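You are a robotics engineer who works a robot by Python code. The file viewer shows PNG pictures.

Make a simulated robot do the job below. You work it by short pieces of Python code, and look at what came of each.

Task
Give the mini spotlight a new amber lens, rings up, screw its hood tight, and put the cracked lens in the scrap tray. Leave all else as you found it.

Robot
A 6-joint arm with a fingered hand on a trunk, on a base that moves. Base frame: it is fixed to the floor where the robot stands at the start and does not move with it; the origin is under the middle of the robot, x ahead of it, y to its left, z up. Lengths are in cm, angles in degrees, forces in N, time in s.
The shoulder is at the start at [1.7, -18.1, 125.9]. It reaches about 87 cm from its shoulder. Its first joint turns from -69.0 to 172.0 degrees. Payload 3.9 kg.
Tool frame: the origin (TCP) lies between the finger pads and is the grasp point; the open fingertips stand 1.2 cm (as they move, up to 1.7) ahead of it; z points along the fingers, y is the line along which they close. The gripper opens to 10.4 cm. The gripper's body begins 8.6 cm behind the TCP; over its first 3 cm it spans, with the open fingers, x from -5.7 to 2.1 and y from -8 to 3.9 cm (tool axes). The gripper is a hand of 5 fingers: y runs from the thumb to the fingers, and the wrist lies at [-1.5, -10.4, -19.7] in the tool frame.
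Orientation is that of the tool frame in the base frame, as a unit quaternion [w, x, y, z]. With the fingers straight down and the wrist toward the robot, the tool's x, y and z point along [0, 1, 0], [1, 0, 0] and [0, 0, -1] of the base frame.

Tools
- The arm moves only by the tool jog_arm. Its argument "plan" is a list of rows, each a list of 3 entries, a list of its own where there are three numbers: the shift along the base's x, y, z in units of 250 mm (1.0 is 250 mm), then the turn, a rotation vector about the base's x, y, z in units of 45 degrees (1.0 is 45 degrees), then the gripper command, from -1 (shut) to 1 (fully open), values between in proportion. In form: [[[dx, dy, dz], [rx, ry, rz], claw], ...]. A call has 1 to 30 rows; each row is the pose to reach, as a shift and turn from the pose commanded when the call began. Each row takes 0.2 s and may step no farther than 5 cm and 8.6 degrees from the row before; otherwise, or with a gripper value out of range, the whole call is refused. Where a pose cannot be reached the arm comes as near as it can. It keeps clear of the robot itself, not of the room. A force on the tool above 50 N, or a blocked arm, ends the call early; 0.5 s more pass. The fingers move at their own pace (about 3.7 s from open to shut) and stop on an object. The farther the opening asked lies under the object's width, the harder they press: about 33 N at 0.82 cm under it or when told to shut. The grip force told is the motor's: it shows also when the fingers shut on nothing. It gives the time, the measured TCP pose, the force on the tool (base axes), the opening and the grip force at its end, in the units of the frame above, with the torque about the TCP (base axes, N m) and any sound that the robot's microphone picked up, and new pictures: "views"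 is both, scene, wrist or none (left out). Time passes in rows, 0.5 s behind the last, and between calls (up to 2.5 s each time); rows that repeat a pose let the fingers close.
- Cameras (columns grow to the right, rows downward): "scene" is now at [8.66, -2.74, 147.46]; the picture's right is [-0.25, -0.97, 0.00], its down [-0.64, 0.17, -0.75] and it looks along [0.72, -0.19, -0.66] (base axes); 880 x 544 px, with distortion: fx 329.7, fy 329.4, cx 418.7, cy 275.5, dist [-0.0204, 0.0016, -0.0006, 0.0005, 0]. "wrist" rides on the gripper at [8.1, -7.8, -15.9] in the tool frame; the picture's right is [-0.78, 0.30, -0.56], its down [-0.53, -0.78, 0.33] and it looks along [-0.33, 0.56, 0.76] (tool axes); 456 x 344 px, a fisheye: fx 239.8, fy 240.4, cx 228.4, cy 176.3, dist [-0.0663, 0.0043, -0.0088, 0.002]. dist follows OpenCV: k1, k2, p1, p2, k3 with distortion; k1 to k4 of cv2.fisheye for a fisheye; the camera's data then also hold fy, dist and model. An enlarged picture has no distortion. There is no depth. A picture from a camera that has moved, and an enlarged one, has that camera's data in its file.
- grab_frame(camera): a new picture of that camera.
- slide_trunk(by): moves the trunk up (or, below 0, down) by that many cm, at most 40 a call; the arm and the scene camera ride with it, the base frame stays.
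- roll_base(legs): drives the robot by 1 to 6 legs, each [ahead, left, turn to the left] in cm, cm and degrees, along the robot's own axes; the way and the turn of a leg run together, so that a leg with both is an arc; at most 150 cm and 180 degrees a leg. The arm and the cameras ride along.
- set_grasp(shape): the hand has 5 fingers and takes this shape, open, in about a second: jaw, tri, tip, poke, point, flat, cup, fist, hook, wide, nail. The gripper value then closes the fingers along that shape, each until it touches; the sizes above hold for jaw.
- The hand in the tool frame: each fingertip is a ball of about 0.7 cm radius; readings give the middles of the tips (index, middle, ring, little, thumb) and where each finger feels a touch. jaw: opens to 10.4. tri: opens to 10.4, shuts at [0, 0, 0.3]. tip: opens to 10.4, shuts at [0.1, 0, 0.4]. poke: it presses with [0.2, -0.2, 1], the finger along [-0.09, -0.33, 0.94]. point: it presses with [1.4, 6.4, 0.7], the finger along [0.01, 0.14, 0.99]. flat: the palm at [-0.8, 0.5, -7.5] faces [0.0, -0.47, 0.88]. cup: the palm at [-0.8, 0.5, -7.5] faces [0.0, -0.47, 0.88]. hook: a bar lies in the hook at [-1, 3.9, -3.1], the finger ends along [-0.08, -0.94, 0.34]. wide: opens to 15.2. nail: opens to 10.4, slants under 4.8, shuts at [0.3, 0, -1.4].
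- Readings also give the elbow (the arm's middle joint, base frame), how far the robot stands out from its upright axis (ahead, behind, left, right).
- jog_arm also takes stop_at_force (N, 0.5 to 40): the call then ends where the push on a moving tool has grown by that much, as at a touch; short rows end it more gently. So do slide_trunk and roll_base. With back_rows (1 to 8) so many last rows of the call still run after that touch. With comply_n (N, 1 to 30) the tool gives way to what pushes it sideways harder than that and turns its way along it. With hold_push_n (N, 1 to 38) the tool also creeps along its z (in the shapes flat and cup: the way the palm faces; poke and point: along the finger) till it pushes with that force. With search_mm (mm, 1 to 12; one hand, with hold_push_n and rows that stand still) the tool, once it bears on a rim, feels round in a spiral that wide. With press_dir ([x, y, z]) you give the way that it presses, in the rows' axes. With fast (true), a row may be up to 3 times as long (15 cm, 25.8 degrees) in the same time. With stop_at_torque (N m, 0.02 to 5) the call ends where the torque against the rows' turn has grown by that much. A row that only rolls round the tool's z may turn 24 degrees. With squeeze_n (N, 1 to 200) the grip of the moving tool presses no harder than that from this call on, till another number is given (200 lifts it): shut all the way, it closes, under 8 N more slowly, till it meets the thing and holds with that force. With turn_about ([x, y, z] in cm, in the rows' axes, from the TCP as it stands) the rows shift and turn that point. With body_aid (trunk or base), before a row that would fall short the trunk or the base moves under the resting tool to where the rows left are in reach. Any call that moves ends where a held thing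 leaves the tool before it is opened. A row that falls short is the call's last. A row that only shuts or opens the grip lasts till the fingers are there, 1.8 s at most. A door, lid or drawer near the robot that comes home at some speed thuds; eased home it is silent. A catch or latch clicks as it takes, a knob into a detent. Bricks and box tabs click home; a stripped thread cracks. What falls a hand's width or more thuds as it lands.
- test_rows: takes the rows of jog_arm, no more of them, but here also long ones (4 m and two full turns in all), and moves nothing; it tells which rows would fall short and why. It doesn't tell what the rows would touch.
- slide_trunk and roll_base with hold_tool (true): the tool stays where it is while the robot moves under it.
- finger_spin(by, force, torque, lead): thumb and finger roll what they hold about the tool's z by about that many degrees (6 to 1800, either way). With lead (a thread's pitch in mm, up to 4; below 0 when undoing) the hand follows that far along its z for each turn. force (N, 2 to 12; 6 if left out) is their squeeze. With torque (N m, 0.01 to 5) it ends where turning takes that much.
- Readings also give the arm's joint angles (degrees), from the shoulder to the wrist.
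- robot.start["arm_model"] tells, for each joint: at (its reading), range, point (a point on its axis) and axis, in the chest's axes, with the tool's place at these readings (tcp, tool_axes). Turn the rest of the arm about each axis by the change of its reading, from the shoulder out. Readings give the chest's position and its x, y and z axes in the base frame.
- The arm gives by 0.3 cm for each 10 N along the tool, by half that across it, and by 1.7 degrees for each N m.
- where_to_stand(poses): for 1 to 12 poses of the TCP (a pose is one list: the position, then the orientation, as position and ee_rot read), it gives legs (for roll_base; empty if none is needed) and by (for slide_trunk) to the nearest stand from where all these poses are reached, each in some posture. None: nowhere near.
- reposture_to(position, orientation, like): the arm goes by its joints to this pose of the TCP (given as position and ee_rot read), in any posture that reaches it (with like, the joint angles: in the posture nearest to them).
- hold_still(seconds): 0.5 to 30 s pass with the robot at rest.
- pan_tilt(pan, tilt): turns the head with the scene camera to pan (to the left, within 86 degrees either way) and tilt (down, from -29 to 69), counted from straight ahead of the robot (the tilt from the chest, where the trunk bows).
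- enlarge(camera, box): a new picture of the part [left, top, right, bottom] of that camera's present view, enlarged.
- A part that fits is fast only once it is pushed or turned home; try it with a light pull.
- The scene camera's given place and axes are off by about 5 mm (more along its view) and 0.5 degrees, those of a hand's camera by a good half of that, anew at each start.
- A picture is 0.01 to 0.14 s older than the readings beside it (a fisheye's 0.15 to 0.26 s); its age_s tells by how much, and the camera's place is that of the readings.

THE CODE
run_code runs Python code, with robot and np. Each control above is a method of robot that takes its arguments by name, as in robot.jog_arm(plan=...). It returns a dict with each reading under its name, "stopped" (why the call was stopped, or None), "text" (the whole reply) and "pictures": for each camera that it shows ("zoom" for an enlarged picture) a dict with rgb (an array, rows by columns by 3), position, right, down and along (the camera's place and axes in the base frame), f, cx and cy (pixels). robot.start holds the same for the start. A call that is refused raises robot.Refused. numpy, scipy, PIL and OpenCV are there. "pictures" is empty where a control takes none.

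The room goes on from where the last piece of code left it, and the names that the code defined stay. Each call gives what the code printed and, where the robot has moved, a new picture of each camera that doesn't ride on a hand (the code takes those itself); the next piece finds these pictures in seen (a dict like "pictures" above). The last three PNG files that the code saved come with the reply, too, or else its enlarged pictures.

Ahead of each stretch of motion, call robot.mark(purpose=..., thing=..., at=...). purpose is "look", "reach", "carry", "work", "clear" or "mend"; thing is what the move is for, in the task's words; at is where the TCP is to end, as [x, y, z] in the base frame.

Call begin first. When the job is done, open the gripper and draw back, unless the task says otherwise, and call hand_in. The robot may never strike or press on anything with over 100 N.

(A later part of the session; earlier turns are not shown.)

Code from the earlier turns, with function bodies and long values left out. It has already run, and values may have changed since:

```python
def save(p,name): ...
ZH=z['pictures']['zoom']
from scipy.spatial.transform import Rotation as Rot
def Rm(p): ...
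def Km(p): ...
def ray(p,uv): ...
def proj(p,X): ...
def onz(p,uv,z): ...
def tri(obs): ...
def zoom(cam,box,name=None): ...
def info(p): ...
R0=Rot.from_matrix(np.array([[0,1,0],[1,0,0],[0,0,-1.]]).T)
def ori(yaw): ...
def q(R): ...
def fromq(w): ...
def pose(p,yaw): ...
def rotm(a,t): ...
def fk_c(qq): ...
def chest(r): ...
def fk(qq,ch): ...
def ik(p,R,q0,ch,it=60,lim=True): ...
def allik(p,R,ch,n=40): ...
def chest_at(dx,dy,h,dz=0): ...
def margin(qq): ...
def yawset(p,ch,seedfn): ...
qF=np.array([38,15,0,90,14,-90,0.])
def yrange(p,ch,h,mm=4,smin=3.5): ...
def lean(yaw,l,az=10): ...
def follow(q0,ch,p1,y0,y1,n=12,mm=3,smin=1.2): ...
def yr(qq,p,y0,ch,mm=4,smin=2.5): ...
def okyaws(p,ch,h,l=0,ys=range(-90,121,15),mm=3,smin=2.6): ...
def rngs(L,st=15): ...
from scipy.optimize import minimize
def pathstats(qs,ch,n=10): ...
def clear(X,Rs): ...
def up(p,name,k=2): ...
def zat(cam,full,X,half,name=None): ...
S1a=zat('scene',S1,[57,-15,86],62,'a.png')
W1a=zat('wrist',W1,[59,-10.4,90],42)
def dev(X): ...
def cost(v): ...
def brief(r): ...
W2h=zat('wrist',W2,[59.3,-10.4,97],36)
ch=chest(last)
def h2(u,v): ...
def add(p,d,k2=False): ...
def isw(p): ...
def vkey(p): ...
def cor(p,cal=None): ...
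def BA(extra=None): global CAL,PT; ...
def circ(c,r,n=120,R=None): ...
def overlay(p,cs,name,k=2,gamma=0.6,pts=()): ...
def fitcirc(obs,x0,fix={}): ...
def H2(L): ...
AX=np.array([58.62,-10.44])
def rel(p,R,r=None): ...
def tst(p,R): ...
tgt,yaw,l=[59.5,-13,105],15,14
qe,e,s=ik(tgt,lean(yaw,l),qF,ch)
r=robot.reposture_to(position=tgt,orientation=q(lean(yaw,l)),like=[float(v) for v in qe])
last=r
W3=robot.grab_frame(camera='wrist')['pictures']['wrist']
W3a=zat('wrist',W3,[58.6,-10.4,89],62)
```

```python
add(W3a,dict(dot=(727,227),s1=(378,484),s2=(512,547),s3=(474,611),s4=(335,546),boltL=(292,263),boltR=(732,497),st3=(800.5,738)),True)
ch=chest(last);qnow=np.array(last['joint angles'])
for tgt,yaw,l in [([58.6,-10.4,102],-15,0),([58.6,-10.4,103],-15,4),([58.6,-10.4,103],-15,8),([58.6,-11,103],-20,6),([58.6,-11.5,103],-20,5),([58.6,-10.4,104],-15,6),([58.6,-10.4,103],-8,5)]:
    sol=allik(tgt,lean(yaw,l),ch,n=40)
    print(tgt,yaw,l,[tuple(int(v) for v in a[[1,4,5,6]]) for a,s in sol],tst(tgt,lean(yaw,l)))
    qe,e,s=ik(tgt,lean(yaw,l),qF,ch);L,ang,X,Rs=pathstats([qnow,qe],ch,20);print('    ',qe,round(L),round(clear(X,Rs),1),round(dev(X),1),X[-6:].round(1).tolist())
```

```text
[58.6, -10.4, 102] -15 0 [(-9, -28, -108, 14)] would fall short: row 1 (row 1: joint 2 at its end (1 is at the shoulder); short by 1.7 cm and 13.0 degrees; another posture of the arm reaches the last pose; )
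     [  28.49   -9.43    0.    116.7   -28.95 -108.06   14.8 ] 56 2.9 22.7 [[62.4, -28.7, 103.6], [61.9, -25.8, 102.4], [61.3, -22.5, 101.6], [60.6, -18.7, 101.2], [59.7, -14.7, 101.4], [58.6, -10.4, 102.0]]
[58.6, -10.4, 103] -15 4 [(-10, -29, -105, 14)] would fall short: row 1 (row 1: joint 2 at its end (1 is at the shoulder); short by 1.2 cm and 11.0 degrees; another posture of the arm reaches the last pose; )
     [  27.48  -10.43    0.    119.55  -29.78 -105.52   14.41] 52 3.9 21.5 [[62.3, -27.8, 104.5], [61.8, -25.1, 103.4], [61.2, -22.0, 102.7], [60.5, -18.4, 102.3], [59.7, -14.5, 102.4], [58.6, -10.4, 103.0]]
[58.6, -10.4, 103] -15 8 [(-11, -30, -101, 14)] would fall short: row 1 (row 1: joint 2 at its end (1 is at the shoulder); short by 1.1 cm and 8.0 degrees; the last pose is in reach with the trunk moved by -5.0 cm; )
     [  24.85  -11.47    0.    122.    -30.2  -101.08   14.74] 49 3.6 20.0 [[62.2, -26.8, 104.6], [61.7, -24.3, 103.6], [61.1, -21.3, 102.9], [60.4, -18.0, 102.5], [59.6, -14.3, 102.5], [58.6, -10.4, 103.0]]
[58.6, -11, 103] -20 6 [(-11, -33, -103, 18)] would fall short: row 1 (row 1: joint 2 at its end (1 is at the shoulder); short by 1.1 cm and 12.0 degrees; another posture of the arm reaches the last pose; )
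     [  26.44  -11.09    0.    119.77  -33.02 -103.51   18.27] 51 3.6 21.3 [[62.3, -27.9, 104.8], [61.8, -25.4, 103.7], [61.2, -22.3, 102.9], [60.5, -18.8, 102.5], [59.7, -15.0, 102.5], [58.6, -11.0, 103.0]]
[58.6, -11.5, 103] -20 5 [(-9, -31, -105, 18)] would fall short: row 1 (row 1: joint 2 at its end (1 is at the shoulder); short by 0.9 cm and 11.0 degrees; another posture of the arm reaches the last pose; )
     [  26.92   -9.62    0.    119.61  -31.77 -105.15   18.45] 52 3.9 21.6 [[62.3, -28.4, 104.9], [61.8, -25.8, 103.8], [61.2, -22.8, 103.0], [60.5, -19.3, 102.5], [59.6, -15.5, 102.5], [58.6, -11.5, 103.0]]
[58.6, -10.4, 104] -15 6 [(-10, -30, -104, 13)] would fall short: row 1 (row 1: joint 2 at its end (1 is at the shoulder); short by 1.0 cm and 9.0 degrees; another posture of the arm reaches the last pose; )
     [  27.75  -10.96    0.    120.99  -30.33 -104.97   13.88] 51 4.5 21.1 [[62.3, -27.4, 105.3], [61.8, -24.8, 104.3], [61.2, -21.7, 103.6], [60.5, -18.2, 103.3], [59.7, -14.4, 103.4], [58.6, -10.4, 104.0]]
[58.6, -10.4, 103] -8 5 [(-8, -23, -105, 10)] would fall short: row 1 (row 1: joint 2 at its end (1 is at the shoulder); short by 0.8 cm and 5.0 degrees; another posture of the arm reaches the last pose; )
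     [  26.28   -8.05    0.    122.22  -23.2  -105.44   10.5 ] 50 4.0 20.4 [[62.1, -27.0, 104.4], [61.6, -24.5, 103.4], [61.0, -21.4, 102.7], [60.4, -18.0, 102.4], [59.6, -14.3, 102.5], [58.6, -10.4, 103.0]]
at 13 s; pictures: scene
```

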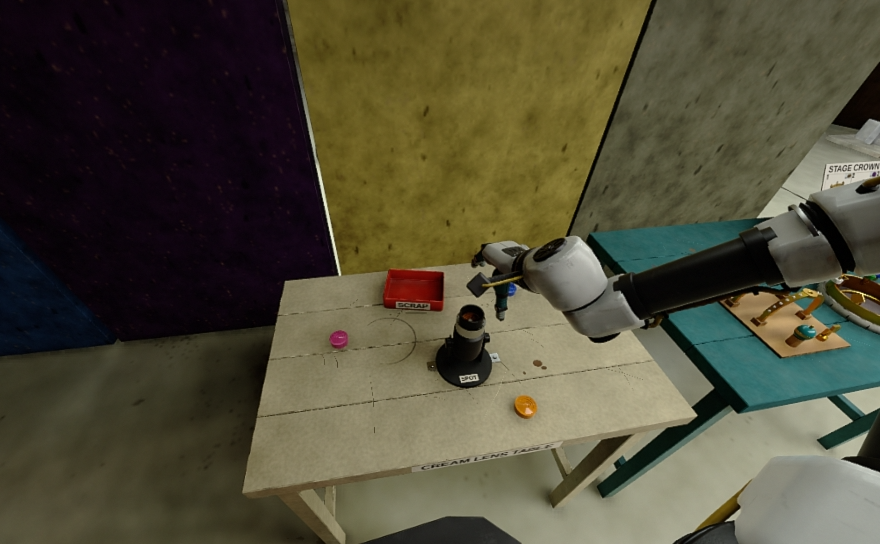

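```python
cands=[]
for x in [58.6,61,63]:
  for y in [-10.4,-12,-14]:
    for yaw in [-20,-10,0,10]:
      for l in [0,5,10]:
        tgt=[x,y,104]
        qe,e,s=ik(tgt,lean(yaw,l),qF,ch)
        if e>0.05 or qe[1]<-9 or qe[5]<-108: continue
        qh,eh,_=ik(tgt,lean(yaw,l),qnow,ch,lim=False)
        if eh<0.05 and qh[1]<151: continue
        L,ang,X,Rs=pathstats([qnow,qe],ch,12)
        cands.append((round(dev(X),1),round(L),round(clear(X,Rs),1),tgt,yaw,l,qe.round(0),round(qh[1])))
for c in sorted(cands,key=lambda c:c[0])[:14]:print(c,[tuple(int(v) for v in a[[1,4,5,6]]) for a,s in allik(c[3],lean(c[4],c[5]),ch,n=25)])
```

```text
(np.float64(20.4), 48, np.float64(3.5), [61, -10.4, 104], -10, 10, array([  27.,   -7.,    0.,  120.,  -23., -100.,   14.]), 152) [(-7, -23, -99, 13)]
(np.float64(21.0), 50, np.float64(4.7), [58.6, -10.4, 104], -10, 5, array([  28.,   -9.,    0.,  122.,  -25., -107.,   11.]), 153) [(-8, -25, -106, 10)]
(np.float64(21.5), 49, np.float64(3.8), [61, -12, 104], -20, 10, array([  27.,   -7.,    0.,  119.,  -29., -101.,   22.]), 154) [(-6, -28, -100, 21)]
(np.float64(21.6), 51, np.float64(3.2), [63, -10.4, 104], -10, 10, array([ 29.,  -5.,   0., 116., -21., -98.,  16.]), 153) [(-5, -21, -98, 15)]
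(np.float64(22.0), 51, np.float64(4.9), [58.6, -12, 104], -20, 5, array([  28.,   -8.,    0.,  120.,  -31., -107.,   18.]), 156) [(-8, -30, -107, 18)]
(np.float64(22.3), 53, np.float64(3.9), [61, -10.4, 104], -10, 5, array([  30.,   -6.,    0.,  117.,  -23., -105.,   13.]), 155) [(-6, -22, -105, 13)]
(np.float64(22.7), 53, np.float64(2.9), [63, -10.4, 104], -20, 10, array([ 30.,  -9.,   0., 113., -30., -98.,  23.]), 160) [(-8, -30, -98, 22)]
(np.float64(22.7), 52, np.float64(3.5), [63, -12, 104], -20, 10, array([ 29.,  -5.,   0., 115., -27., -99.,  23.]), 155) [(-4, -26, -99, 23)]
(np.float64(22.9), 54, np.float64(5.0), [63, -14, 104], -20, 5, array([  32.,    0.,    0.,  113.,  -22., -106.,   24.]), 152) [(0, -21, -105, 23)]
(np.float64(23.4), 54, np.float64(4.1), [61, -12, 104], -20, 5, array([  31.,   -6.,    0.,  116.,  -28., -106.,   21.]), 157) [(-5, -28, -105, 20)]
(np.float64(23.4), 53, np.float64(4.4), [63, -12, 104], -10, 5, array([  31.,   -1.,    0.,  115.,  -17., -105.,   16.]), 151) [(0, -17, -104, 16)]
(np.float64(23.5), 55, np.float64(3.6), [63, -10.4, 104], -10, 5, array([  32.,   -5.,    0.,  113.,  -21., -104.,   15.]), 156) [(-4, -20, -103, 15)]
(np.float64(24.6), 58, np.float64(3.2), [63, -10.4, 104], -20, 5, array([  33.,   -8.,    0.,  110.,  -30., -103.,   22.]), 163) [(-7, -29, -103, 21)]
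(np.float64(24.6), 56, np.float64(3.9), [63, -12, 104], -20, 5, array([  33.,   -4.,    0.,  112.,  -26., -104.,   22.]), 158) [(-4, -26, -104, 22)]
at 13 s; pictures: none, as the robot has not moved
```

```python
tgt,yaw,l=[58.6,-10.8,103.5],-13,6
qe,e,s=ik(tgt,lean(yaw,l),qF,ch);print(qe,e,s,ik(tgt,lean(yaw,l),qnow,ch,lim=False),tst(tgt,lean(yaw,l)))
try:
    r=robot.reposture_to(position=tgt,orientation=q(lean(yaw,l)),like=[float(v) for v in qe]);brief(r);last=r
    print(r['text'])
    W4=robot.grab_frame(camera='wrist')['pictures']['wrist'];up(W4,'a.png')
    W4a=zat('wrist',W4,[58.6,-10.4,89],62);up(W4a,'b.png')
except robot.Refused as ex: print('refused',ex)
```

```text
[  26.65   -9.22    0.    121.88  -27.33 -104.87   13.38] 0.00609944936703992 7.240016924949633 (array([-35.7 , 153.7 ,   0.  , 133.73,  31.63, -44.32, 152.08]), np.float64(0.0001966332215839382), np.float64(7.233647215999874)) would fall short: row 1 (row 1: joint 2 at its end (1 is at the shoulder); short by 0.8 cm and 7.0 degrees; another posture of the arm reaches the last pose; )
refused it found no way there; nothing moved
at 13 s; pictures: scene
```

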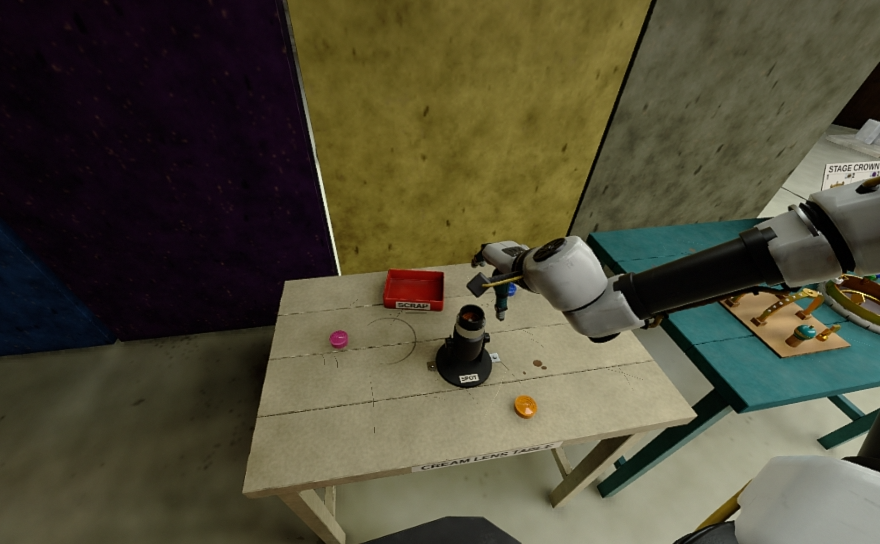

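```python
Pn=np.array(last['position']);Rn=fromq(last['ee_rot'])
def cost(v,j2):
    qq=np.array([v[0],j2,0,v[1],v[2],v[3],v[4]])
    L,ang,X,Rs=pathstats([qnow,qq],ch,6)
    a2=np.degrees((Rot.from_matrix(Rs[-1])*ori(-15).inv()).magnitude())
    return L+np.linalg.norm(X[-1]-[58.6,-10.4,101])+0.15*(ang+a2)+5*max(0,104-X[:,2].min())
for j2 in [60,50,42]:
    b=minimize(cost,[0,132,30,-70,40],args=(j2,),method='L-BFGS-B',bounds=[(-60,160),(10,134),(-150,150),(-105,105),(-160,160)])
    v=b.x;qq=np.array([v[0],j2,0,v[1],v[2],v[3],v[4]]);x,R,P,A=fk(qq,ch)
    print(qq,x,(Rot.from_matrix(R)*R0.inv()).as_euler('xyz',degrees=True),P[2],pathstats([qnow,qq],ch,6)[:2],[(a.round(0),round(s,1)) for a,s in allik(x,Rot.from_matrix(R),ch)])
    if j2==50: qv,xv,Rv=qq,x,Rot.from_matrix(R)
```

```text
[ -9.14  60.     0.   134.    36.21 -43.19  48.13] [ 58.13 -12.8  104.  ] [ 20.42 -22.73  17.19] [ 20.77 -44.56 109.15] (np.float64(10.41015328025233), np.float64(26.507949790552953)) [(array([  -7.,   81.,    0.,  115., -114.,   24., -145.]), np.float64(2.2)), (array([ -9.,  60.,   0., 134.,  36., -43.,  48.]), np.float64(2.5)), (array([-30.,  92.,   0., 125., -11., -18., 114.]), np.float64(1.1)), (array([-28., 126.,   0., 132., 158.,  30., -24.]), np.float64(3.2))]
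[-11.43  50.     0.   134.    22.03 -38.49  41.19] [ 58.77 -12.69 104.15] [ 13.69 -33.87  19.66] [ 18.2  -41.86 104.56] (np.float64(8.942649597927064), np.float64(26.53059384826451)) [(array([-11.,  50.,   0., 134.,  22., -38.,  41.]), np.float64(3.3)), (array([  -9.,   86.,    0.,  125., -156.,   22., -107.]), np.float64(1.4)), (array([-33., 127.,   0., 135., 150.,  47., -27.]), np.float64(3.2)), (array([-35.,  98.,   0., 120., -50., -26., 147.]), np.float64(2.2))]
[  2.58  42.     0.   134.    29.13 -67.73  40.19] [ 59.85 -13.98 104.  ] [ 15.7  -19.65   9.5 ] [ 22.41 -37.32 101.43] (np.float64(18.599807748287933), np.float64(30.107713176908465)) [(array([  3.,  42.,   0., 134.,  29., -68.,  40.]), np.float64(3.9)), (array([-33., 103.,   0., 127.,  -7., -31., 122.]), np.float64(3.1)), (array([   4.,   71.,    0.,  118., -128.,   46., -136.]), np.float64(4.3))]
at 13 s; pictures: none, as the robot has not moved
```

```python
Rv=Rot.from_euler('xyz',[12,-28,12],degrees=True)*R0;xv=[59.3,-13,105]
qv,e,s=ik(xv,Rv,[-5,45,0,134,22,-50,40],ch);L,ang,X,Rs=pathstats([qnow,qv],ch,8);print(qv,e,s,fk(qv,ch)[2][2],L,ang,clear(X,Rs))
if e<0.05 and qv[1]<58 and qv[3]<139:
  try:
    r=robot.reposture_to(position=xv,orientation=q(Rv),like=[float(v) for v in qv]);brief(r);last=r
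    print(r['elbow'])
  except robot.Refused as ex: print('refused',ex)
```

```text
[ -0.45  36.33   0.   136.92  20.11 -63.13  34.72] 3.4727135604503065e-05 3.950163755659354 [ 20.4  -35.26  99.21] 15.544254387097975 24.191987124424536 4.525506731047828
t 14.7 pos [59.25, -13.04, 105.07] rpy [ 12. -28.  12.] F [0.6, 0.0, -0.2] T [0.03, -0.02, 0.01] gap 10.2 grip 0.1 q [-35.5, 105.1, 0.0, 128.5, -22.7, -38.3, 131.0] stopped None
[28.72, -45.58, 130.66]
at 15 s; pictures: scene
```

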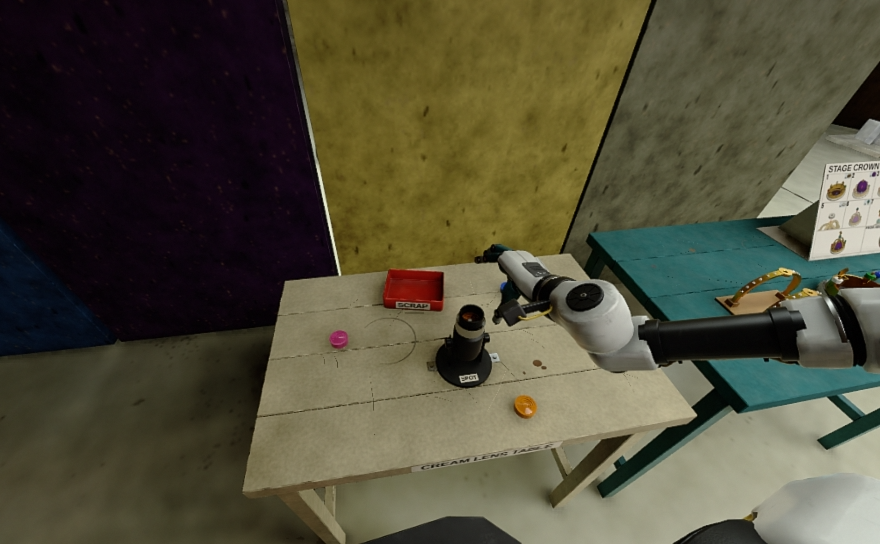

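```python
W4=robot.grab_frame(camera='wrist')['pictures']['wrist'];W4a=zat('wrist',W4,[58.6,-10.4,91],55);up(W4a,'b.png')
ch=chest(last);qnow=np.array(last['joint angles'])
def detJ(qq):
    x,Rx,P,A=fk(qq,ch);J=np.r_[np.cross(A,x-P).T,20*A.T];return np.sign(np.linalg.det(J))*np.linalg.svd(J)[1][-1]
off=np.array(last['position'])-fk(qnow,ch)[0];print(off)
qv=np.array([-2,42,0,134,22,-60,38.])
for t in np.linspace(0,1,11):
    qq=qnow+(qv-qnow)*t;x,R,P,A=fk(qq,ch);print(qq.round(0),x.round(1),(Rot.from_matrix(R)*R0.inv()).as_euler('xyz',degrees=True).round(0),round(detJ(qq),2),P[2].round(0))
def rows_for(qs):
    rows=[]
    for qq in qs:
        x,R,_,_=fk(qq,ch);rows.append(rel(x+off,Rot.from_matrix(R))+[1])
    return rows
for n in [3,5,8,12,20]:
    rows=rows_for([qnow+(qv-qnow)*t for t in np.linspace(0,1,n+1)[1:]])+[rel([*AX,101],ori(-15))+[1]]
    print(n,robot.test_rows(plan=rows)['text'].split('fingertips')[0][:200])
```

```text
[-0.   -0.49 -0.18]
[-36. 105.   0. 128. -23. -38. 131.] [ 59.3 -12.5 105.3] [ 12. -28.  12.] 3.82 [ 29. -46. 131.]
[-32.  99.   0. 129. -18. -40. 122.] [ 60.5 -14.9 106.4] [ 10. -30.   9.] 3.29 [ 27. -47. 129.]
[-29.  92.   0. 130. -14. -43. 112.] [ 61.3 -17.  107. ] [ 10. -32.   6.] 2.7 [ 25. -48. 126.]
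[-25.  86.   0. 130.  -9. -45. 103.] [ 61.7 -18.8 107.2] [  9. -32.   3.] 2.06 [ 24. -48. 123.]
[-22.  80.   0. 131.  -5. -47.  94.] [ 61.8 -20.2 107.1] [  8. -32.   2.] 1.35 [ 22. -48. 119.]
[-19.  74.   0. 131.  -0. -49.  84.] [ 61.8 -21.  106.6] [  8. -31.   1.] 0.57 [ 21. -48. 116.]
[-15.  67.   0. 132.   4. -51.  75.] [ 61.6 -21.1 105.9] [  8. -29.   1.] -0.29 [ 21. -47. 113.]
[-12.  61.   0. 132.   9. -53.  66.] [ 61.3 -20.6 105.1] [  9. -28.   2.] -1.21 [ 20. -45. 110.]
[ -9.  55.   0. 133.  13. -56.  57.] [ 61.  -19.3 104.4] [  9. -27.   4.] -2.16 [ 20. -43. 107.]
[ -5.  48.   0. 133.  18. -58.  47.] [ 60.6 -17.4 103.9] [ 10. -26.   7.] -3.08 [ 20. -41. 104.]
[ -2.  42.   0. 134.  22. -60.  38.] [ 60.2 -14.9 103.7] [ 11. -26.  12.] -3.91 [ 20. -38. 101.]
3 would fall short: row 4 (row 4: joint 2 at its end (1 is at the shoulder); short by 1.4 cm and 9.0 degrees; another posture of the arm reaches the last pose; with body_aid the robot looks for a place 
5 every row is in reach

8 would fall short: row 5 (row 5: the arm can't take that pose from this posture; short by 1.0 cm and 2.0 degrees; another posture of the arm reaches the last pose; with body_aid the robot looks for a p
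12 would fall short: row 6, 7 (row 6: the arm can't take that pose from this posture; short by 0.4 cm and 1.0 degrees; another posture of the arm reaches the last pose; with body_aid the robot looks for 
20 would fall short: row 11 (row 11: the arm can't take that pose from this posture; short by 0.4 cm and 1.0 degrees; another posture of the arm reaches the last pose; with body_aid the robot looks for a
at 15 s; pictures: scene, b.png
```

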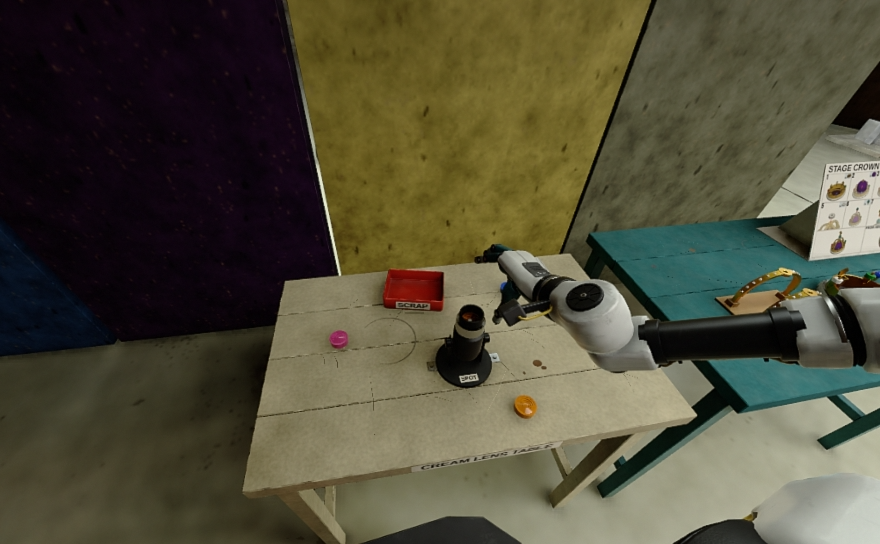

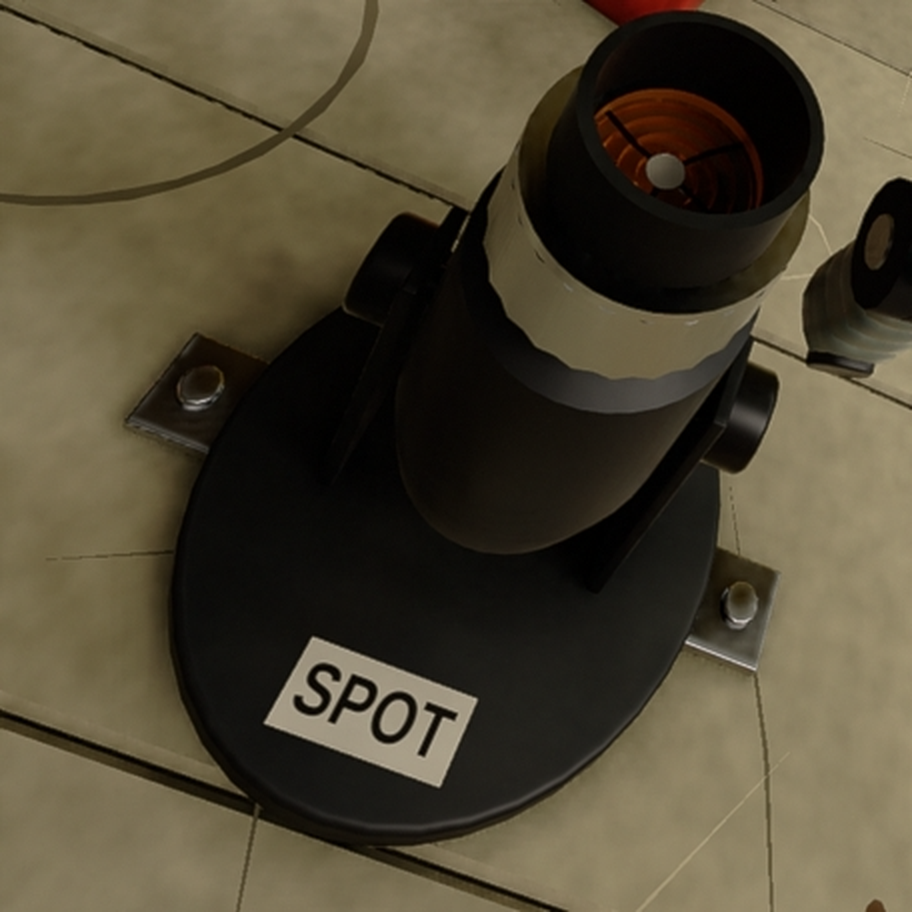

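```python
add(W4a,dict(dot=(665,171),s1=(313,637),s2=(477,699),s3=(442,787),s4=(263,724),boltL=(202,382),boltR=(741,600)),True)
from scipy.spatial.transform import Slerp
cmdP=np.array(xv,float);cmdR=Rv;cmdG=1.0
def mkrows(poses):
    return [[[float(v) for v in (np.array(p)-cmdP)/25],[float(v) for v in np.degrees((R*cmdR.inv()).as_rotvec())/45],float(g)] for p,R,g in poses]
def seg(a,b,step=2.5,astep=7,n=None):
    (p0,Ra,g0),(p1,Rb,g1)=a,b
    n=n or max(1,int(np.ceil(max(np.linalg.norm(np.array(p1)-p0)/step,np.degrees((Rb*Ra.inv()).magnitude())/astep))))
    sl=Slerp([0,1],Rot.concatenate([Ra,Rb]))
    return [(np.array(p0)+(np.array(p1)-p0)*t,sl(t),g0+(g1-g0)*t) for t in np.linspace(0,1,n+1)[1:]]
def cur(): return (cmdP,cmdR,cmdG)
def test(poses): return robot.test_rows(plan=mkrows(poses))['text'].split('fingertips')[0].strip()
def go(poses,sync=False,**kw):
    global cmdP,cmdR,cmdG,last
    r=robot.jog_arm(plan=mkrows(poses),**kw);last=r;brief(r)
    cmdG=poses[-1][2]
    if r['stopped'] or sync: cmdP=np.array(r['position']);cmdR=fromq(r['ee_rot'])
    else: cmdP=np.array(poses[-1][0],float);cmdR=poses[-1][1]
    return r
ps=[]
for t in np.linspace(0,1,6)[1:]:
    x,R,_,_=fk(qnow+(qv-qnow)*t,ch);ps.append((x+off,Rot.from_matrix(R),1))
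ps+=seg(ps[-1],(np.array([*AX,101.3]),ori(-14),1),astep=6)
t=test(ps);print(len(ps),t)
if t.startswith('every'):
    go(ps);print(last['elbow'])
    W5=robot.grab_frame(camera='wrist')['pictures']['wrist'];up(W5,'a.png');W5a=zat('wrist',W5,[58.6,-10.4,90],62);up(W5a,'b.png')
```

```text
12 would fall short: row 3 (row 3: the arm can't take that pose from this posture; short by 0.4 cm and 0.0 degrees; another posture of the arm reaches the last pose; with body_aid the robot looks for a place from which the rows are in reach)
at 15 s; pictures: scene
```

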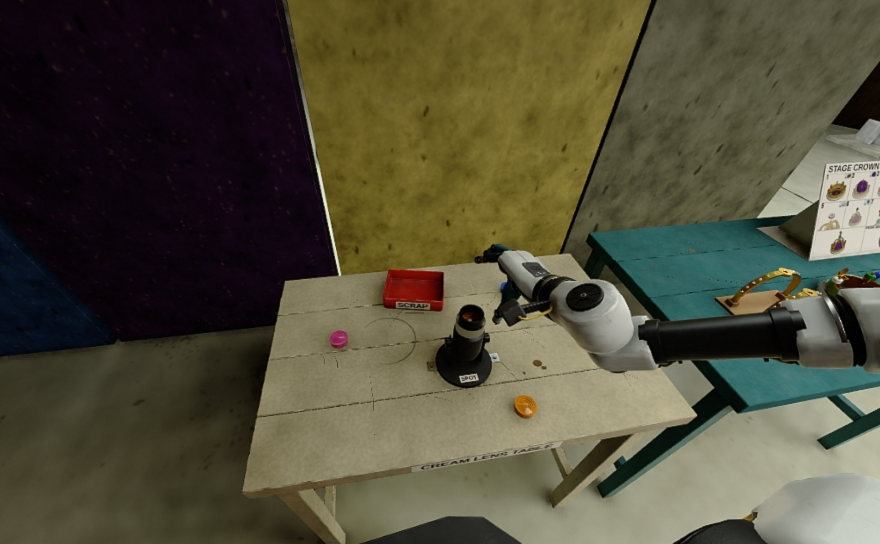

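```python
def arc(dy,ts):
    ps=[]
    for t in ts:
        x,R,_,_=fk(qnow+(qv-qnow)*t,ch);ps.append((x+off+[0,dy*np.sin(np.pi*t),0],Rot.from_matrix(R),1))
    return ps+seg(ps[-1],(np.array([*AX,101.3]),ori(-14),1),astep=6)
for ts in [np.linspace(0,1,6)[1:],[.15,.3,.45,.55,.65,.8,.9,1]]:
  for dy in np.arange(-0.3,0.65,0.1):
    print(round(dy,1),test(arc(dy,ts))[:130])
```

```text
-0.3 would fall short: row 3 (row 3: the arm can't take that pose from this posture; short by 1.2 cm and 2.0 degrees; another posture o
-0.2 would fall short: row 3 (row 3: the arm can't take that pose from this posture; short by 0.9 cm and 1.0 degrees; another posture o
-0.1 would fall short: row 3 (row 3: the arm can't take that pose from this posture; short by 0.7 cm and 1.0 degrees; another posture o
0.0 would fall short: row 3 (row 3: the arm can't take that pose from this posture; short by 0.4 cm and 0.0 degrees; another posture o
0.1 every row is in reach
0.2 every row is in reach
0.3 would fall short: row 11, 12 (row 11: joint 2 at its end (1 is at the shoulder); short by 0.5 cm and 3.0 degrees; another posture 
0.4 would fall short: row 11, 12 (row 11: joint 2 at its end (1 is at the shoulder); short by 0.5 cm and 3.0 degrees; another posture 
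0.5 would fall short: row 11, 12 (row 11: joint 2 at its end (1 is at the shoulder); short by 0.5 cm and 3.0 degrees; another posture 
0.6 would fall short: row 11, 12 (row 11: joint 2 at its end (1 is at the shoulder); short by 0.5 cm and 3.0 degrees; another posture 
-0.3 would fall short: row 3, 4, 5 (row 3: the arm can't take that pose from this posture; short by 0.5 cm and 1.0 degrees; another pos
-0.2 would fall short: row 4, 5 (row 4: the arm can't take that pose from this posture; short by 1.0 cm and 1.0 degrees; another postur
-0.1 would fall short: row 4, 5 (row 4: the arm can't take that pose from this posture; short by 0.7 cm and 1.0 degrees; another postur
0.0 would fall short: row 4, 5 (row 4: the arm can't take that pose from this posture; short by 0.5 cm and 1.0 degrees; another postur
0.1 every row is in reach
0.2 every row is in reach
0.3 every row is in reach
0.4 would fall short: row 14, 15 (row 14: joint 2 at its end (1 is at the shoulder); short by 0.4 cm and 3.0 degrees; another posture 
0.5 would fall short: row 14, 15 (row 14: joint 2 at its end (1 is at the shoulder); short by 0.4 cm and 3.0 degrees; another posture 
0.6 would fall short: row 14, 15 (row 14: joint 2 at its end (1 is at the shoulder); short by 0.4 cm and 3.0 degrees; another posture
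at 15 s; pictures: scene
```

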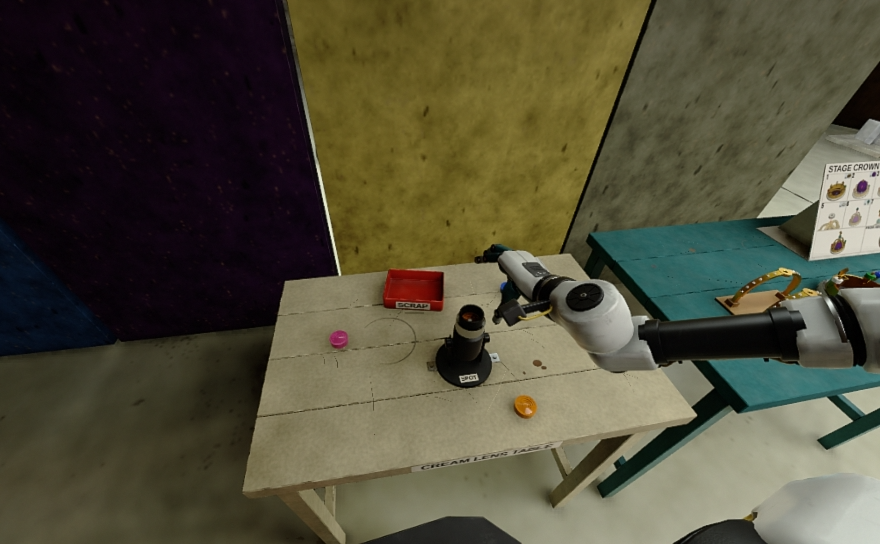

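```python
ps=arc(0.13,[.15,.3,.45,.55,.65,.8,.9,1]);t=test(ps);print(t)
if t.startswith('every'):
    go(ps);print(last['elbow'])
    W5=robot.grab_frame(camera='wrist')['pictures']['wrist'];up(W5,'a.png');W5a=zat('wrist',W5,[58.6,-10.4,90],62);up(W5a,'b.png')
```

```text
every row is in reach
t 18.2 pos [58.6, -10.31, 101.24] rpy [  0.   0. -14.] F [0.4, 0.8, -0.7] T [0.0, -0.01, 0.01] gap 10.2 grip 0.0 q [27.7, -9.7, 0.0, 116.7, -28.6, -107.0, 14.3] stopped None
   > joints allow a turn about the tool's z of: [10.0, -100.0]
[27.59, -7.28, 98.09]
at 18 s; pictures: scene, a.png, b.png
```

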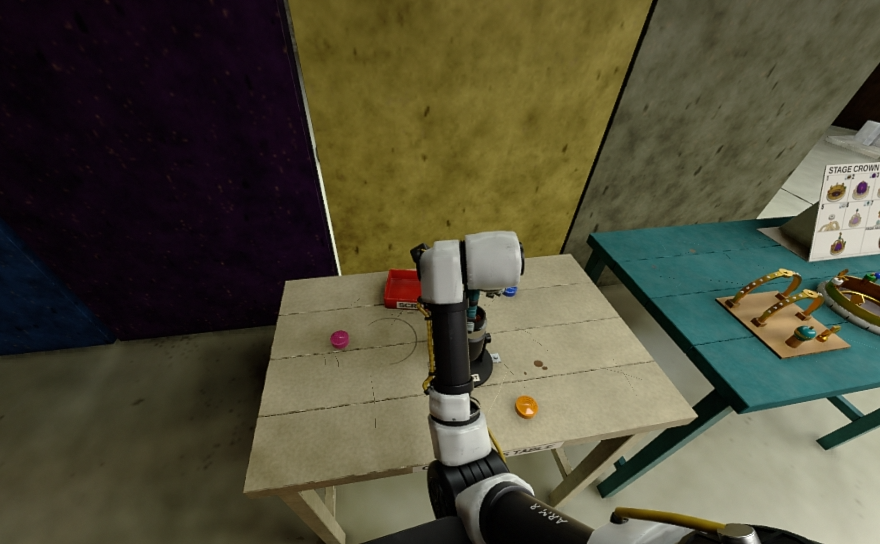

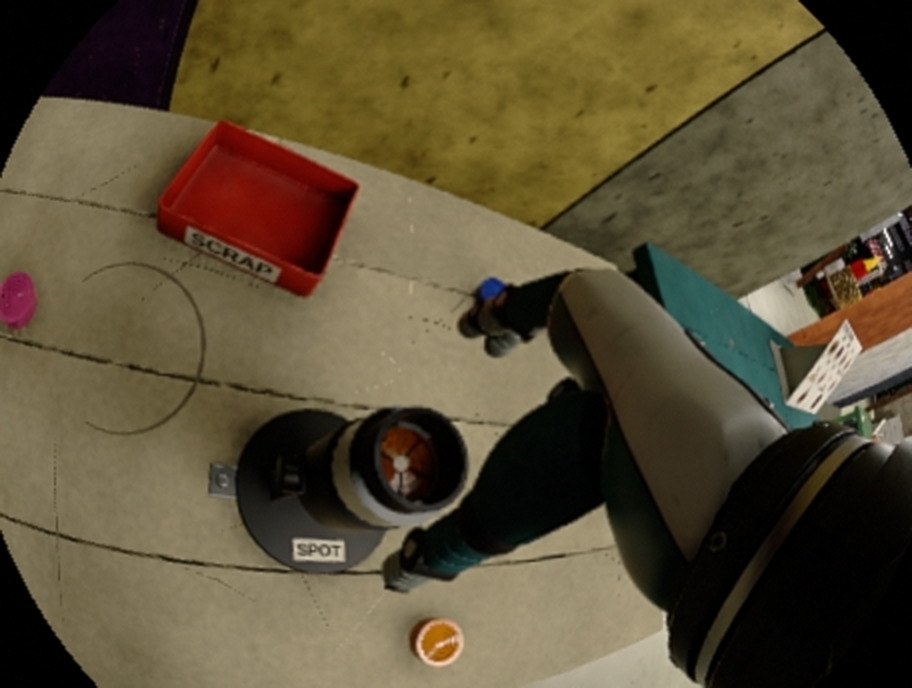

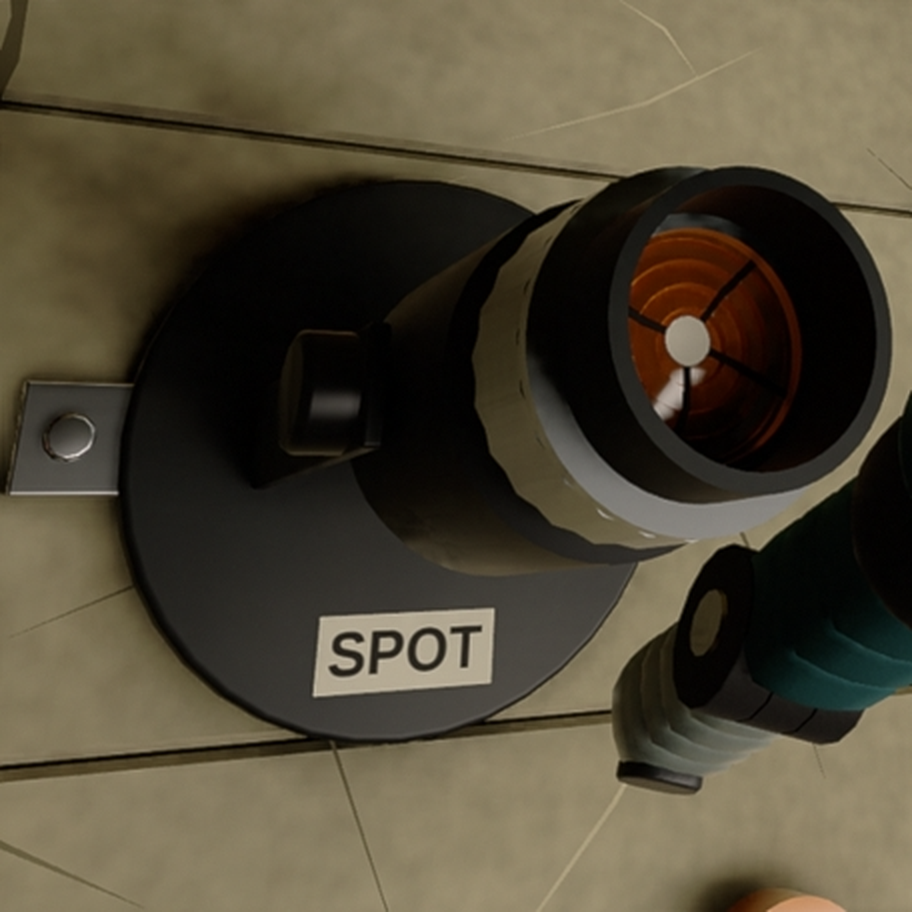

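```python
add(W5a,dict(dot=(688,341.5),s1=(320,616),s2=(496,607),s3=(491,683),s4=(313,697),boltL=(70,436)),True)
W5t=zat('wrist',W5,[80.5,1,84],56);up(W5t,'a.png')
W5l=zat('wrist',W5,[47.7,-22.2,83],22);up(W5l,'b.png')
BA()
TOPOBS=[(W2h,H2([(243,440),(823,465),(525,198),(545,712),(320,277),(760,292)])),(W1a,H2([(523,305),(798,338),(636,189),(682,454)])),(S1a,[(310.5,62),(419,70),(360,26.5),(368,107)]),(ZH,[(319,148),(528,134),(430,68),(415,213)]),(W5a,H2([(607,320),(891,340),(742,167),(752,494)])),(W4a,H2([(577,112),(824,130),(690,12),(708,229)]))]
top=fitcirc(TOPOBS,[58.6,-10.4,99,2.4]);print(top)
ps=[(np.array([*AX,96.5]),ori(y),1) for y in [-14,-18,-22,-26,-30,-34,-14,30,60,80,85,90,95,100]]
print(test(ps))
```

```text
chi2 71.92986922050495 132
w [-0.08 -0.2  -0.42  0.34 -0.19  0.11] [0.13 0.1  0.11 0.12 0.12 0.13]
s [-0.08 -0.22 -0.69 -0.3   0.17 -0.23] [0.19 0.21 0.19 0.16 0.15 0.15]
(np.float64(8.66), np.float64(-2.74), np.float64(147.46)) [-0.    0.01  0.01  0.04 -0.   -0.  ]
(np.float64(15.28), np.float64(-0.33), np.float64(147.46)) [ 0.   -0.01 -0.   -0.05  0.    0.01]
(np.float64(26.85), np.float64(-19.22), np.float64(132.37)) [-0.01 -0.02 -0.01 -0.05 -0.01  0.01]
(np.float64(37.17), np.float64(-11.37), np.float64(132.38)) [ 0.03  0.03 -0.03  0.1  -0.02 -0.  ]
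(np.float64(43.69), np.float64(-11.66), np.float64(116.58)) [-0.02  0.01  0.01  0.03  0.03  0.02]
(np.float64(46.43), np.float64(-7.78), np.float64(118.44)) [-0.03 -0.04 -0.01 -0.07  0.04 -0.05]
(np.float64(49.89), np.float64(-8.02), np.float64(119.31)) [-0.01 -0.01  0.02 -0.06  0.01 -0.02]
(np.float64(52.92), np.float64(-0.54), np.float64(117.42)) [ 0.04  0.02  0.    0.06 -0.06  0.06]
boltL [57.09 -2.83 82.88] [0.11 0.12 0.2 ]
boltR [ 59.74 -17.55  82.87] [0.12 0.12 0.2 ]
st1 [ 58.61 -27.36  82.24] [0.14 0.12 0.2 ]
st2 [ 57.43 -28.56  82.24] [0.14 0.12 0.2 ]
st3 [ 55.97 -23.77  82.24] [0.13 0.12 0.2 ]
amber [ 47.5  -21.95  83.78] [0.12 0.12 0.19]
s1 [54.33 -8.9  82.97] [0.11 0.12 0.18]
s2 [ 55.04 -12.84  82.97] [0.11 0.12 0.19]
s3 [ 53.46 -13.13  82.97] [0.11 0.12 0.19]
s4 [52.75 -9.18 82.96] [0.11 0.12 0.19]
c1 [74.26  6.53 85.39] [0.24 0.17 0.29]
c2 [73.66 -2.38 85.6 ] [0.24 0.14 0.29]
c4 [74.38  6.59 82.85] [0.24 0.17 0.3 ]
blue [ 82.54 -24.67  83.61] [0.72 0.19 0.65]
trayFL [86.    9.34 86.15] [0.43 0.23 0.38]
trayFR [84.76 -6.25 86.75] [0.5  0.16 0.44]
trayNL [74.7   9.88 86.15] [0.31 0.21 0.34]
dot [ 58.48 -10.06  97.11] [0.1  0.11 0.15]
(array([ 58.44, -10.17,  99.26,   2.45]), 0.029)
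would fall short: row 3, 4, 5, 6, 7 (row 3: the arm would meet the robot's body; short by 0.1 cm and 3.0 degrees; another posture of the arm reaches the last pose; with body_aid the robot looks for a place from which the rows are in reach)
at 18 s; pictures: scene, a.png, b.png
```

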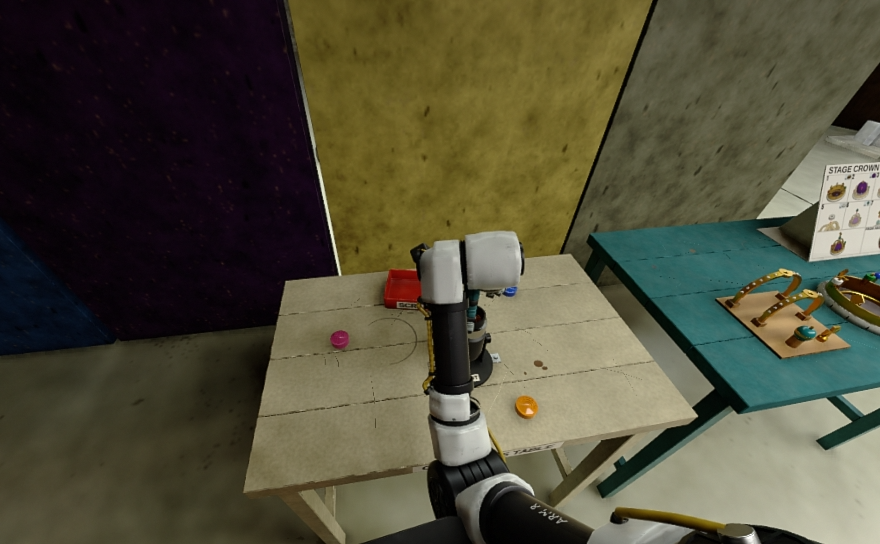

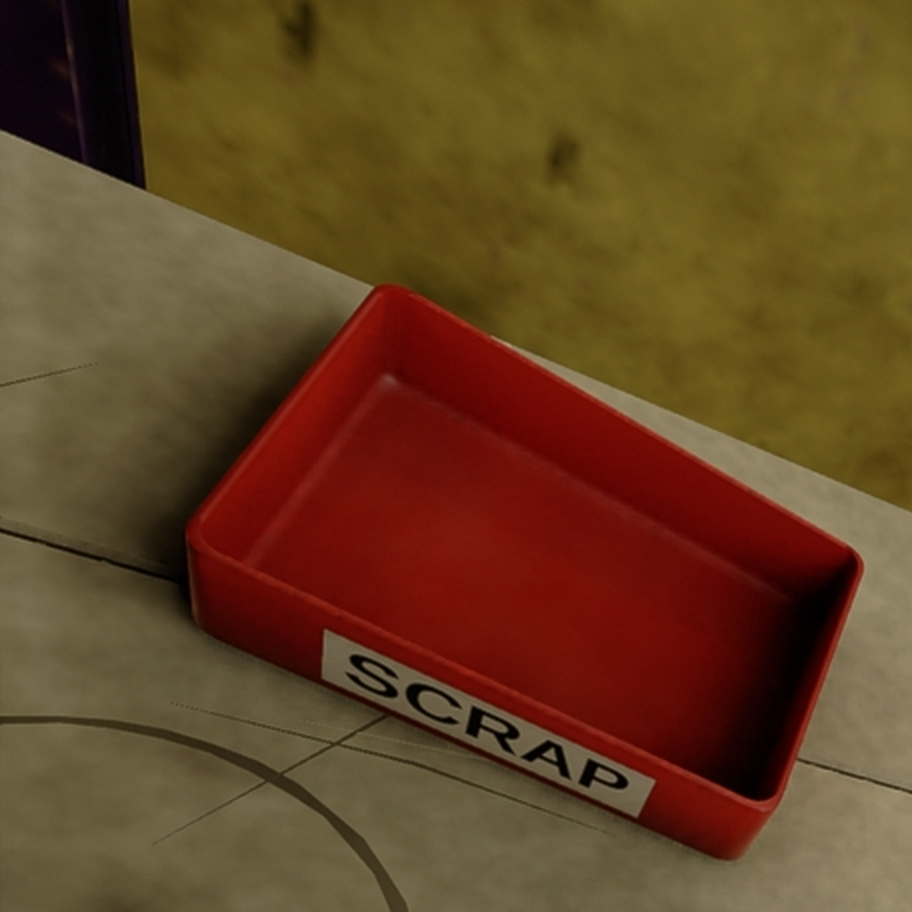

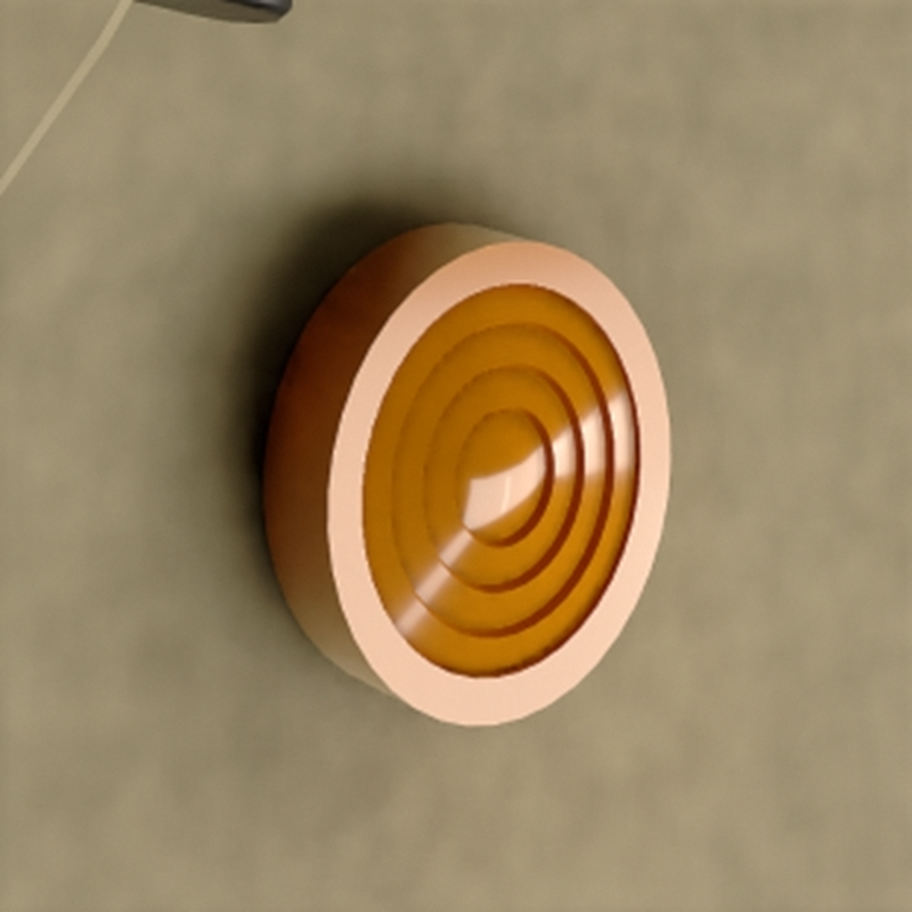

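```python
AX=np.array([58.45,-10.16]);ZG=96.95
def gv(gap): return float(np.clip(gap/10.2*2-1,-1,1))
robot.mark(purpose='reach',thing='hood',at=[*AX.tolist(),ZG])
ps=seg(cur(),(np.array([*AX,ZG]),ori(-12),gv(7.4)),n=4)+[(np.array([*AX,ZG]),ori(-12),gv(4.5))]
r=go(ps,squeeze_n=25);print(r['text'])
W6=robot.grab_frame(camera='wrist')['pictures']['wrist'];W6a=zat('wrist',W6,[*AX,96.5],66);up(W6a,'a.png')
```

```text
t 20.6 pos [58.33, -9.95, 96.74] rpy [  0.2   0.4 -12.3] F [-2.1, 0.8, -0.1] T [-0.01, 0.02, -0.01] gap 4.72 grip 16.0 q [21.6, -9.5, 0.0, 115.3, -26.1, -100.3, 16.0] stopped None
   > touch: [[0.82, 2.61, 0.41], [-0.78, 2.73, 0.28], -, -, [-0.04, -3.1, 0.22]]
   > joints allow a turn about the tool's z of: [0.0, -110.0]
clock: 20.6
position: [58.33, -9.95, 96.74]
ee_rot: [-0.004, 0.779, 0.627, -0.001]
ft_force: [-2.1, 0.8, -0.1]
ft_torque: [-0.01, 0.02, -0.01]
finger_gap: 4.72
grasp_force: 16.0
shape: tri
fingertips: [[0.92, 2.96, 0.4], [-0.87, 3.14, 0.21], [-2.48, -0.76, -6.09], [-3.61, -0.75, -6.69], [0.16, -3.44, 0.29]]
touch: [[0.82, 2.61, 0.41], [-0.78, 2.73, 0.28], -, -, [-0.04, -3.1, 0.22]]
joint angles: [21.6, -9.5, 0.0, 115.3, -26.1, -100.3, 16.0]
elbow: [24.73, -7.83, 96.53]
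joints allow a turn about the tool's z of: [0.0, -110.0]
trunk travel left (down, up): [-36.3, 9.4]
robot x, y, heading: [5.97, -0.01, 16.0]
stands out: [53.2, 32.6, 28.4, 30.6]
chest position: [4.04, -0.86, 125.95]
chest axes: [[0.9611, 0.2751, -0.0252], [-0.2751, 0.9614, 0.0014], [0.0246, 0.0056, 0.9997]]
head pan, tilt: [-14.7, 40.2]
at 21 s; pictures: scene, a.png
```

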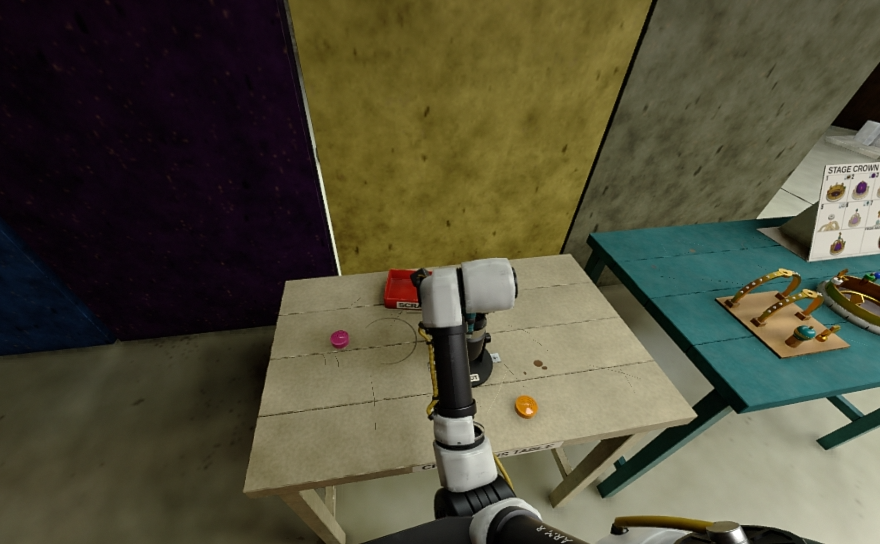

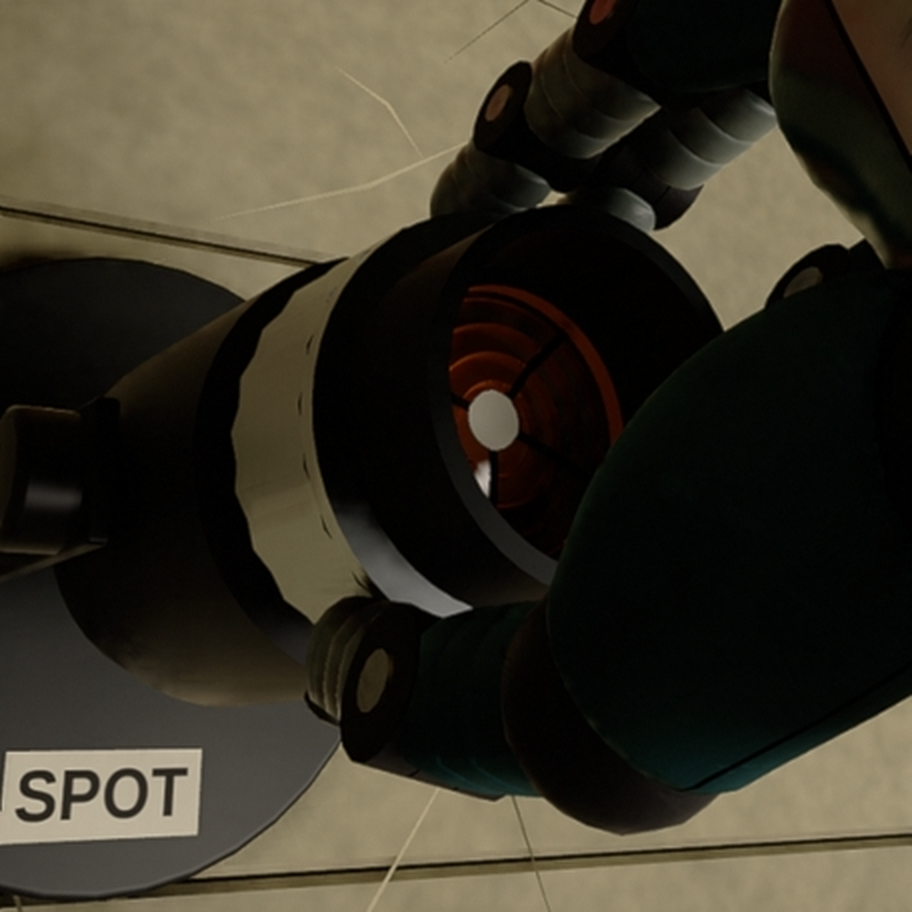

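```python
add(W6a,dict(dot=(493,420),s1=(6,752),s2=(202,749),s3=(198,835)),True)
def touchc(r):
    T=r.get('touch')
    if T is None: return None
    if isinstance(T,str):
        import re
        T=[[float(v) for v in m.split(',')] for m in re.findall(r'\[(-?[\d.]+, -?[\d.]+, -?[\d.]+)\]',T)]
    T=np.array([t for t in T if isinstance(t,(list,tuple,np.ndarray)) and len(t)==3],float)
    if len(T)<3: return None
    A=np.c_[2*T[:,:2],np.ones(len(T))];s=np.linalg.lstsq(A,(T[:,:2]**2).sum(1),rcond=None)[0]
    c=np.r_[s[:2],T[:,2].mean()];rad=np.sqrt(s[2]+s[0]**2+s[1]**2)
    return c.round(2),round(rad,2),(np.array(r['position'])+fromq(r['ee_rot']).apply(c)).round(2)
print(touchc(last))
AX=np.array([58.28,-10.13]);CT=np.array([-0.03,-0.12,0])
def hp(yaw,z,g,ax=None,ct=None):
    ax=AX if ax is None else ax;ct=CT if ct is None else ct
    return (np.array([ax[0],ax[1],z])-ori(yaw).apply(ct),ori(yaw),g)
robot.mark(purpose='work',thing='hood',at=[*AX.tolist(),ZG])
ps=[hp(-12,ZG,gv(3.6))]+[hp(y,ZG+0.06*(y+12)/100,gv(3.6)) for y in np.linspace(-12,88,13)[1:]]
print(test(ps))
r=go(ps,squeeze_n=28,stop_at_torque=1.5);print(r['fingertips'],touchc(r))
W7=robot.grab_frame(camera='wrist')['pictures']['wrist'];W7a=zat('wrist',W7,[*AX,94],66);up(W7a,'a.png')
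Sx=robot.grab_frame(camera='scene')['pictures']['scene'];S7=zat('scene',Sx,[*AX,96],28,'b.png')
```

```text
(array([-0.19, -0.16,  0.3 ]), np.float64(2.95), array([ 58.13, -10.1 ,  96.44]))
every row is in reach
t 23.8 pos [57.88, -10.15, 96.97] rpy [ 0.2  0.3 88.3] F [-9.7, -3.6, 0.6] T [-0.04, 0.0, -0.04] gap 4.3 grip 25.8 q [29.1, 24.4, 0.0, 107.2, 64.6, -110.4, -43.6] stopped None
   > touch: [[0.78, 2.5, 0.38], [-0.77, 2.58, 0.35], -, -, [0.0, -3.13, 0.23]]
   > joints allow a turn about the tool's z of: [100.0, -10.0]
[[0.89, 2.88, 0.42], [-0.8, 3.06, 0.37], [-2.52, -0.36, -6.63], [-3.65, -0.53, -7.05], [0.08, -3.54, 0.31]] (array([-0.14, -0.24,  0.32]), np.float64(2.89), array([ 58.01, -10.4 ,  96.65]))
at 24 s; pictures: scene, a.png, b.png
```

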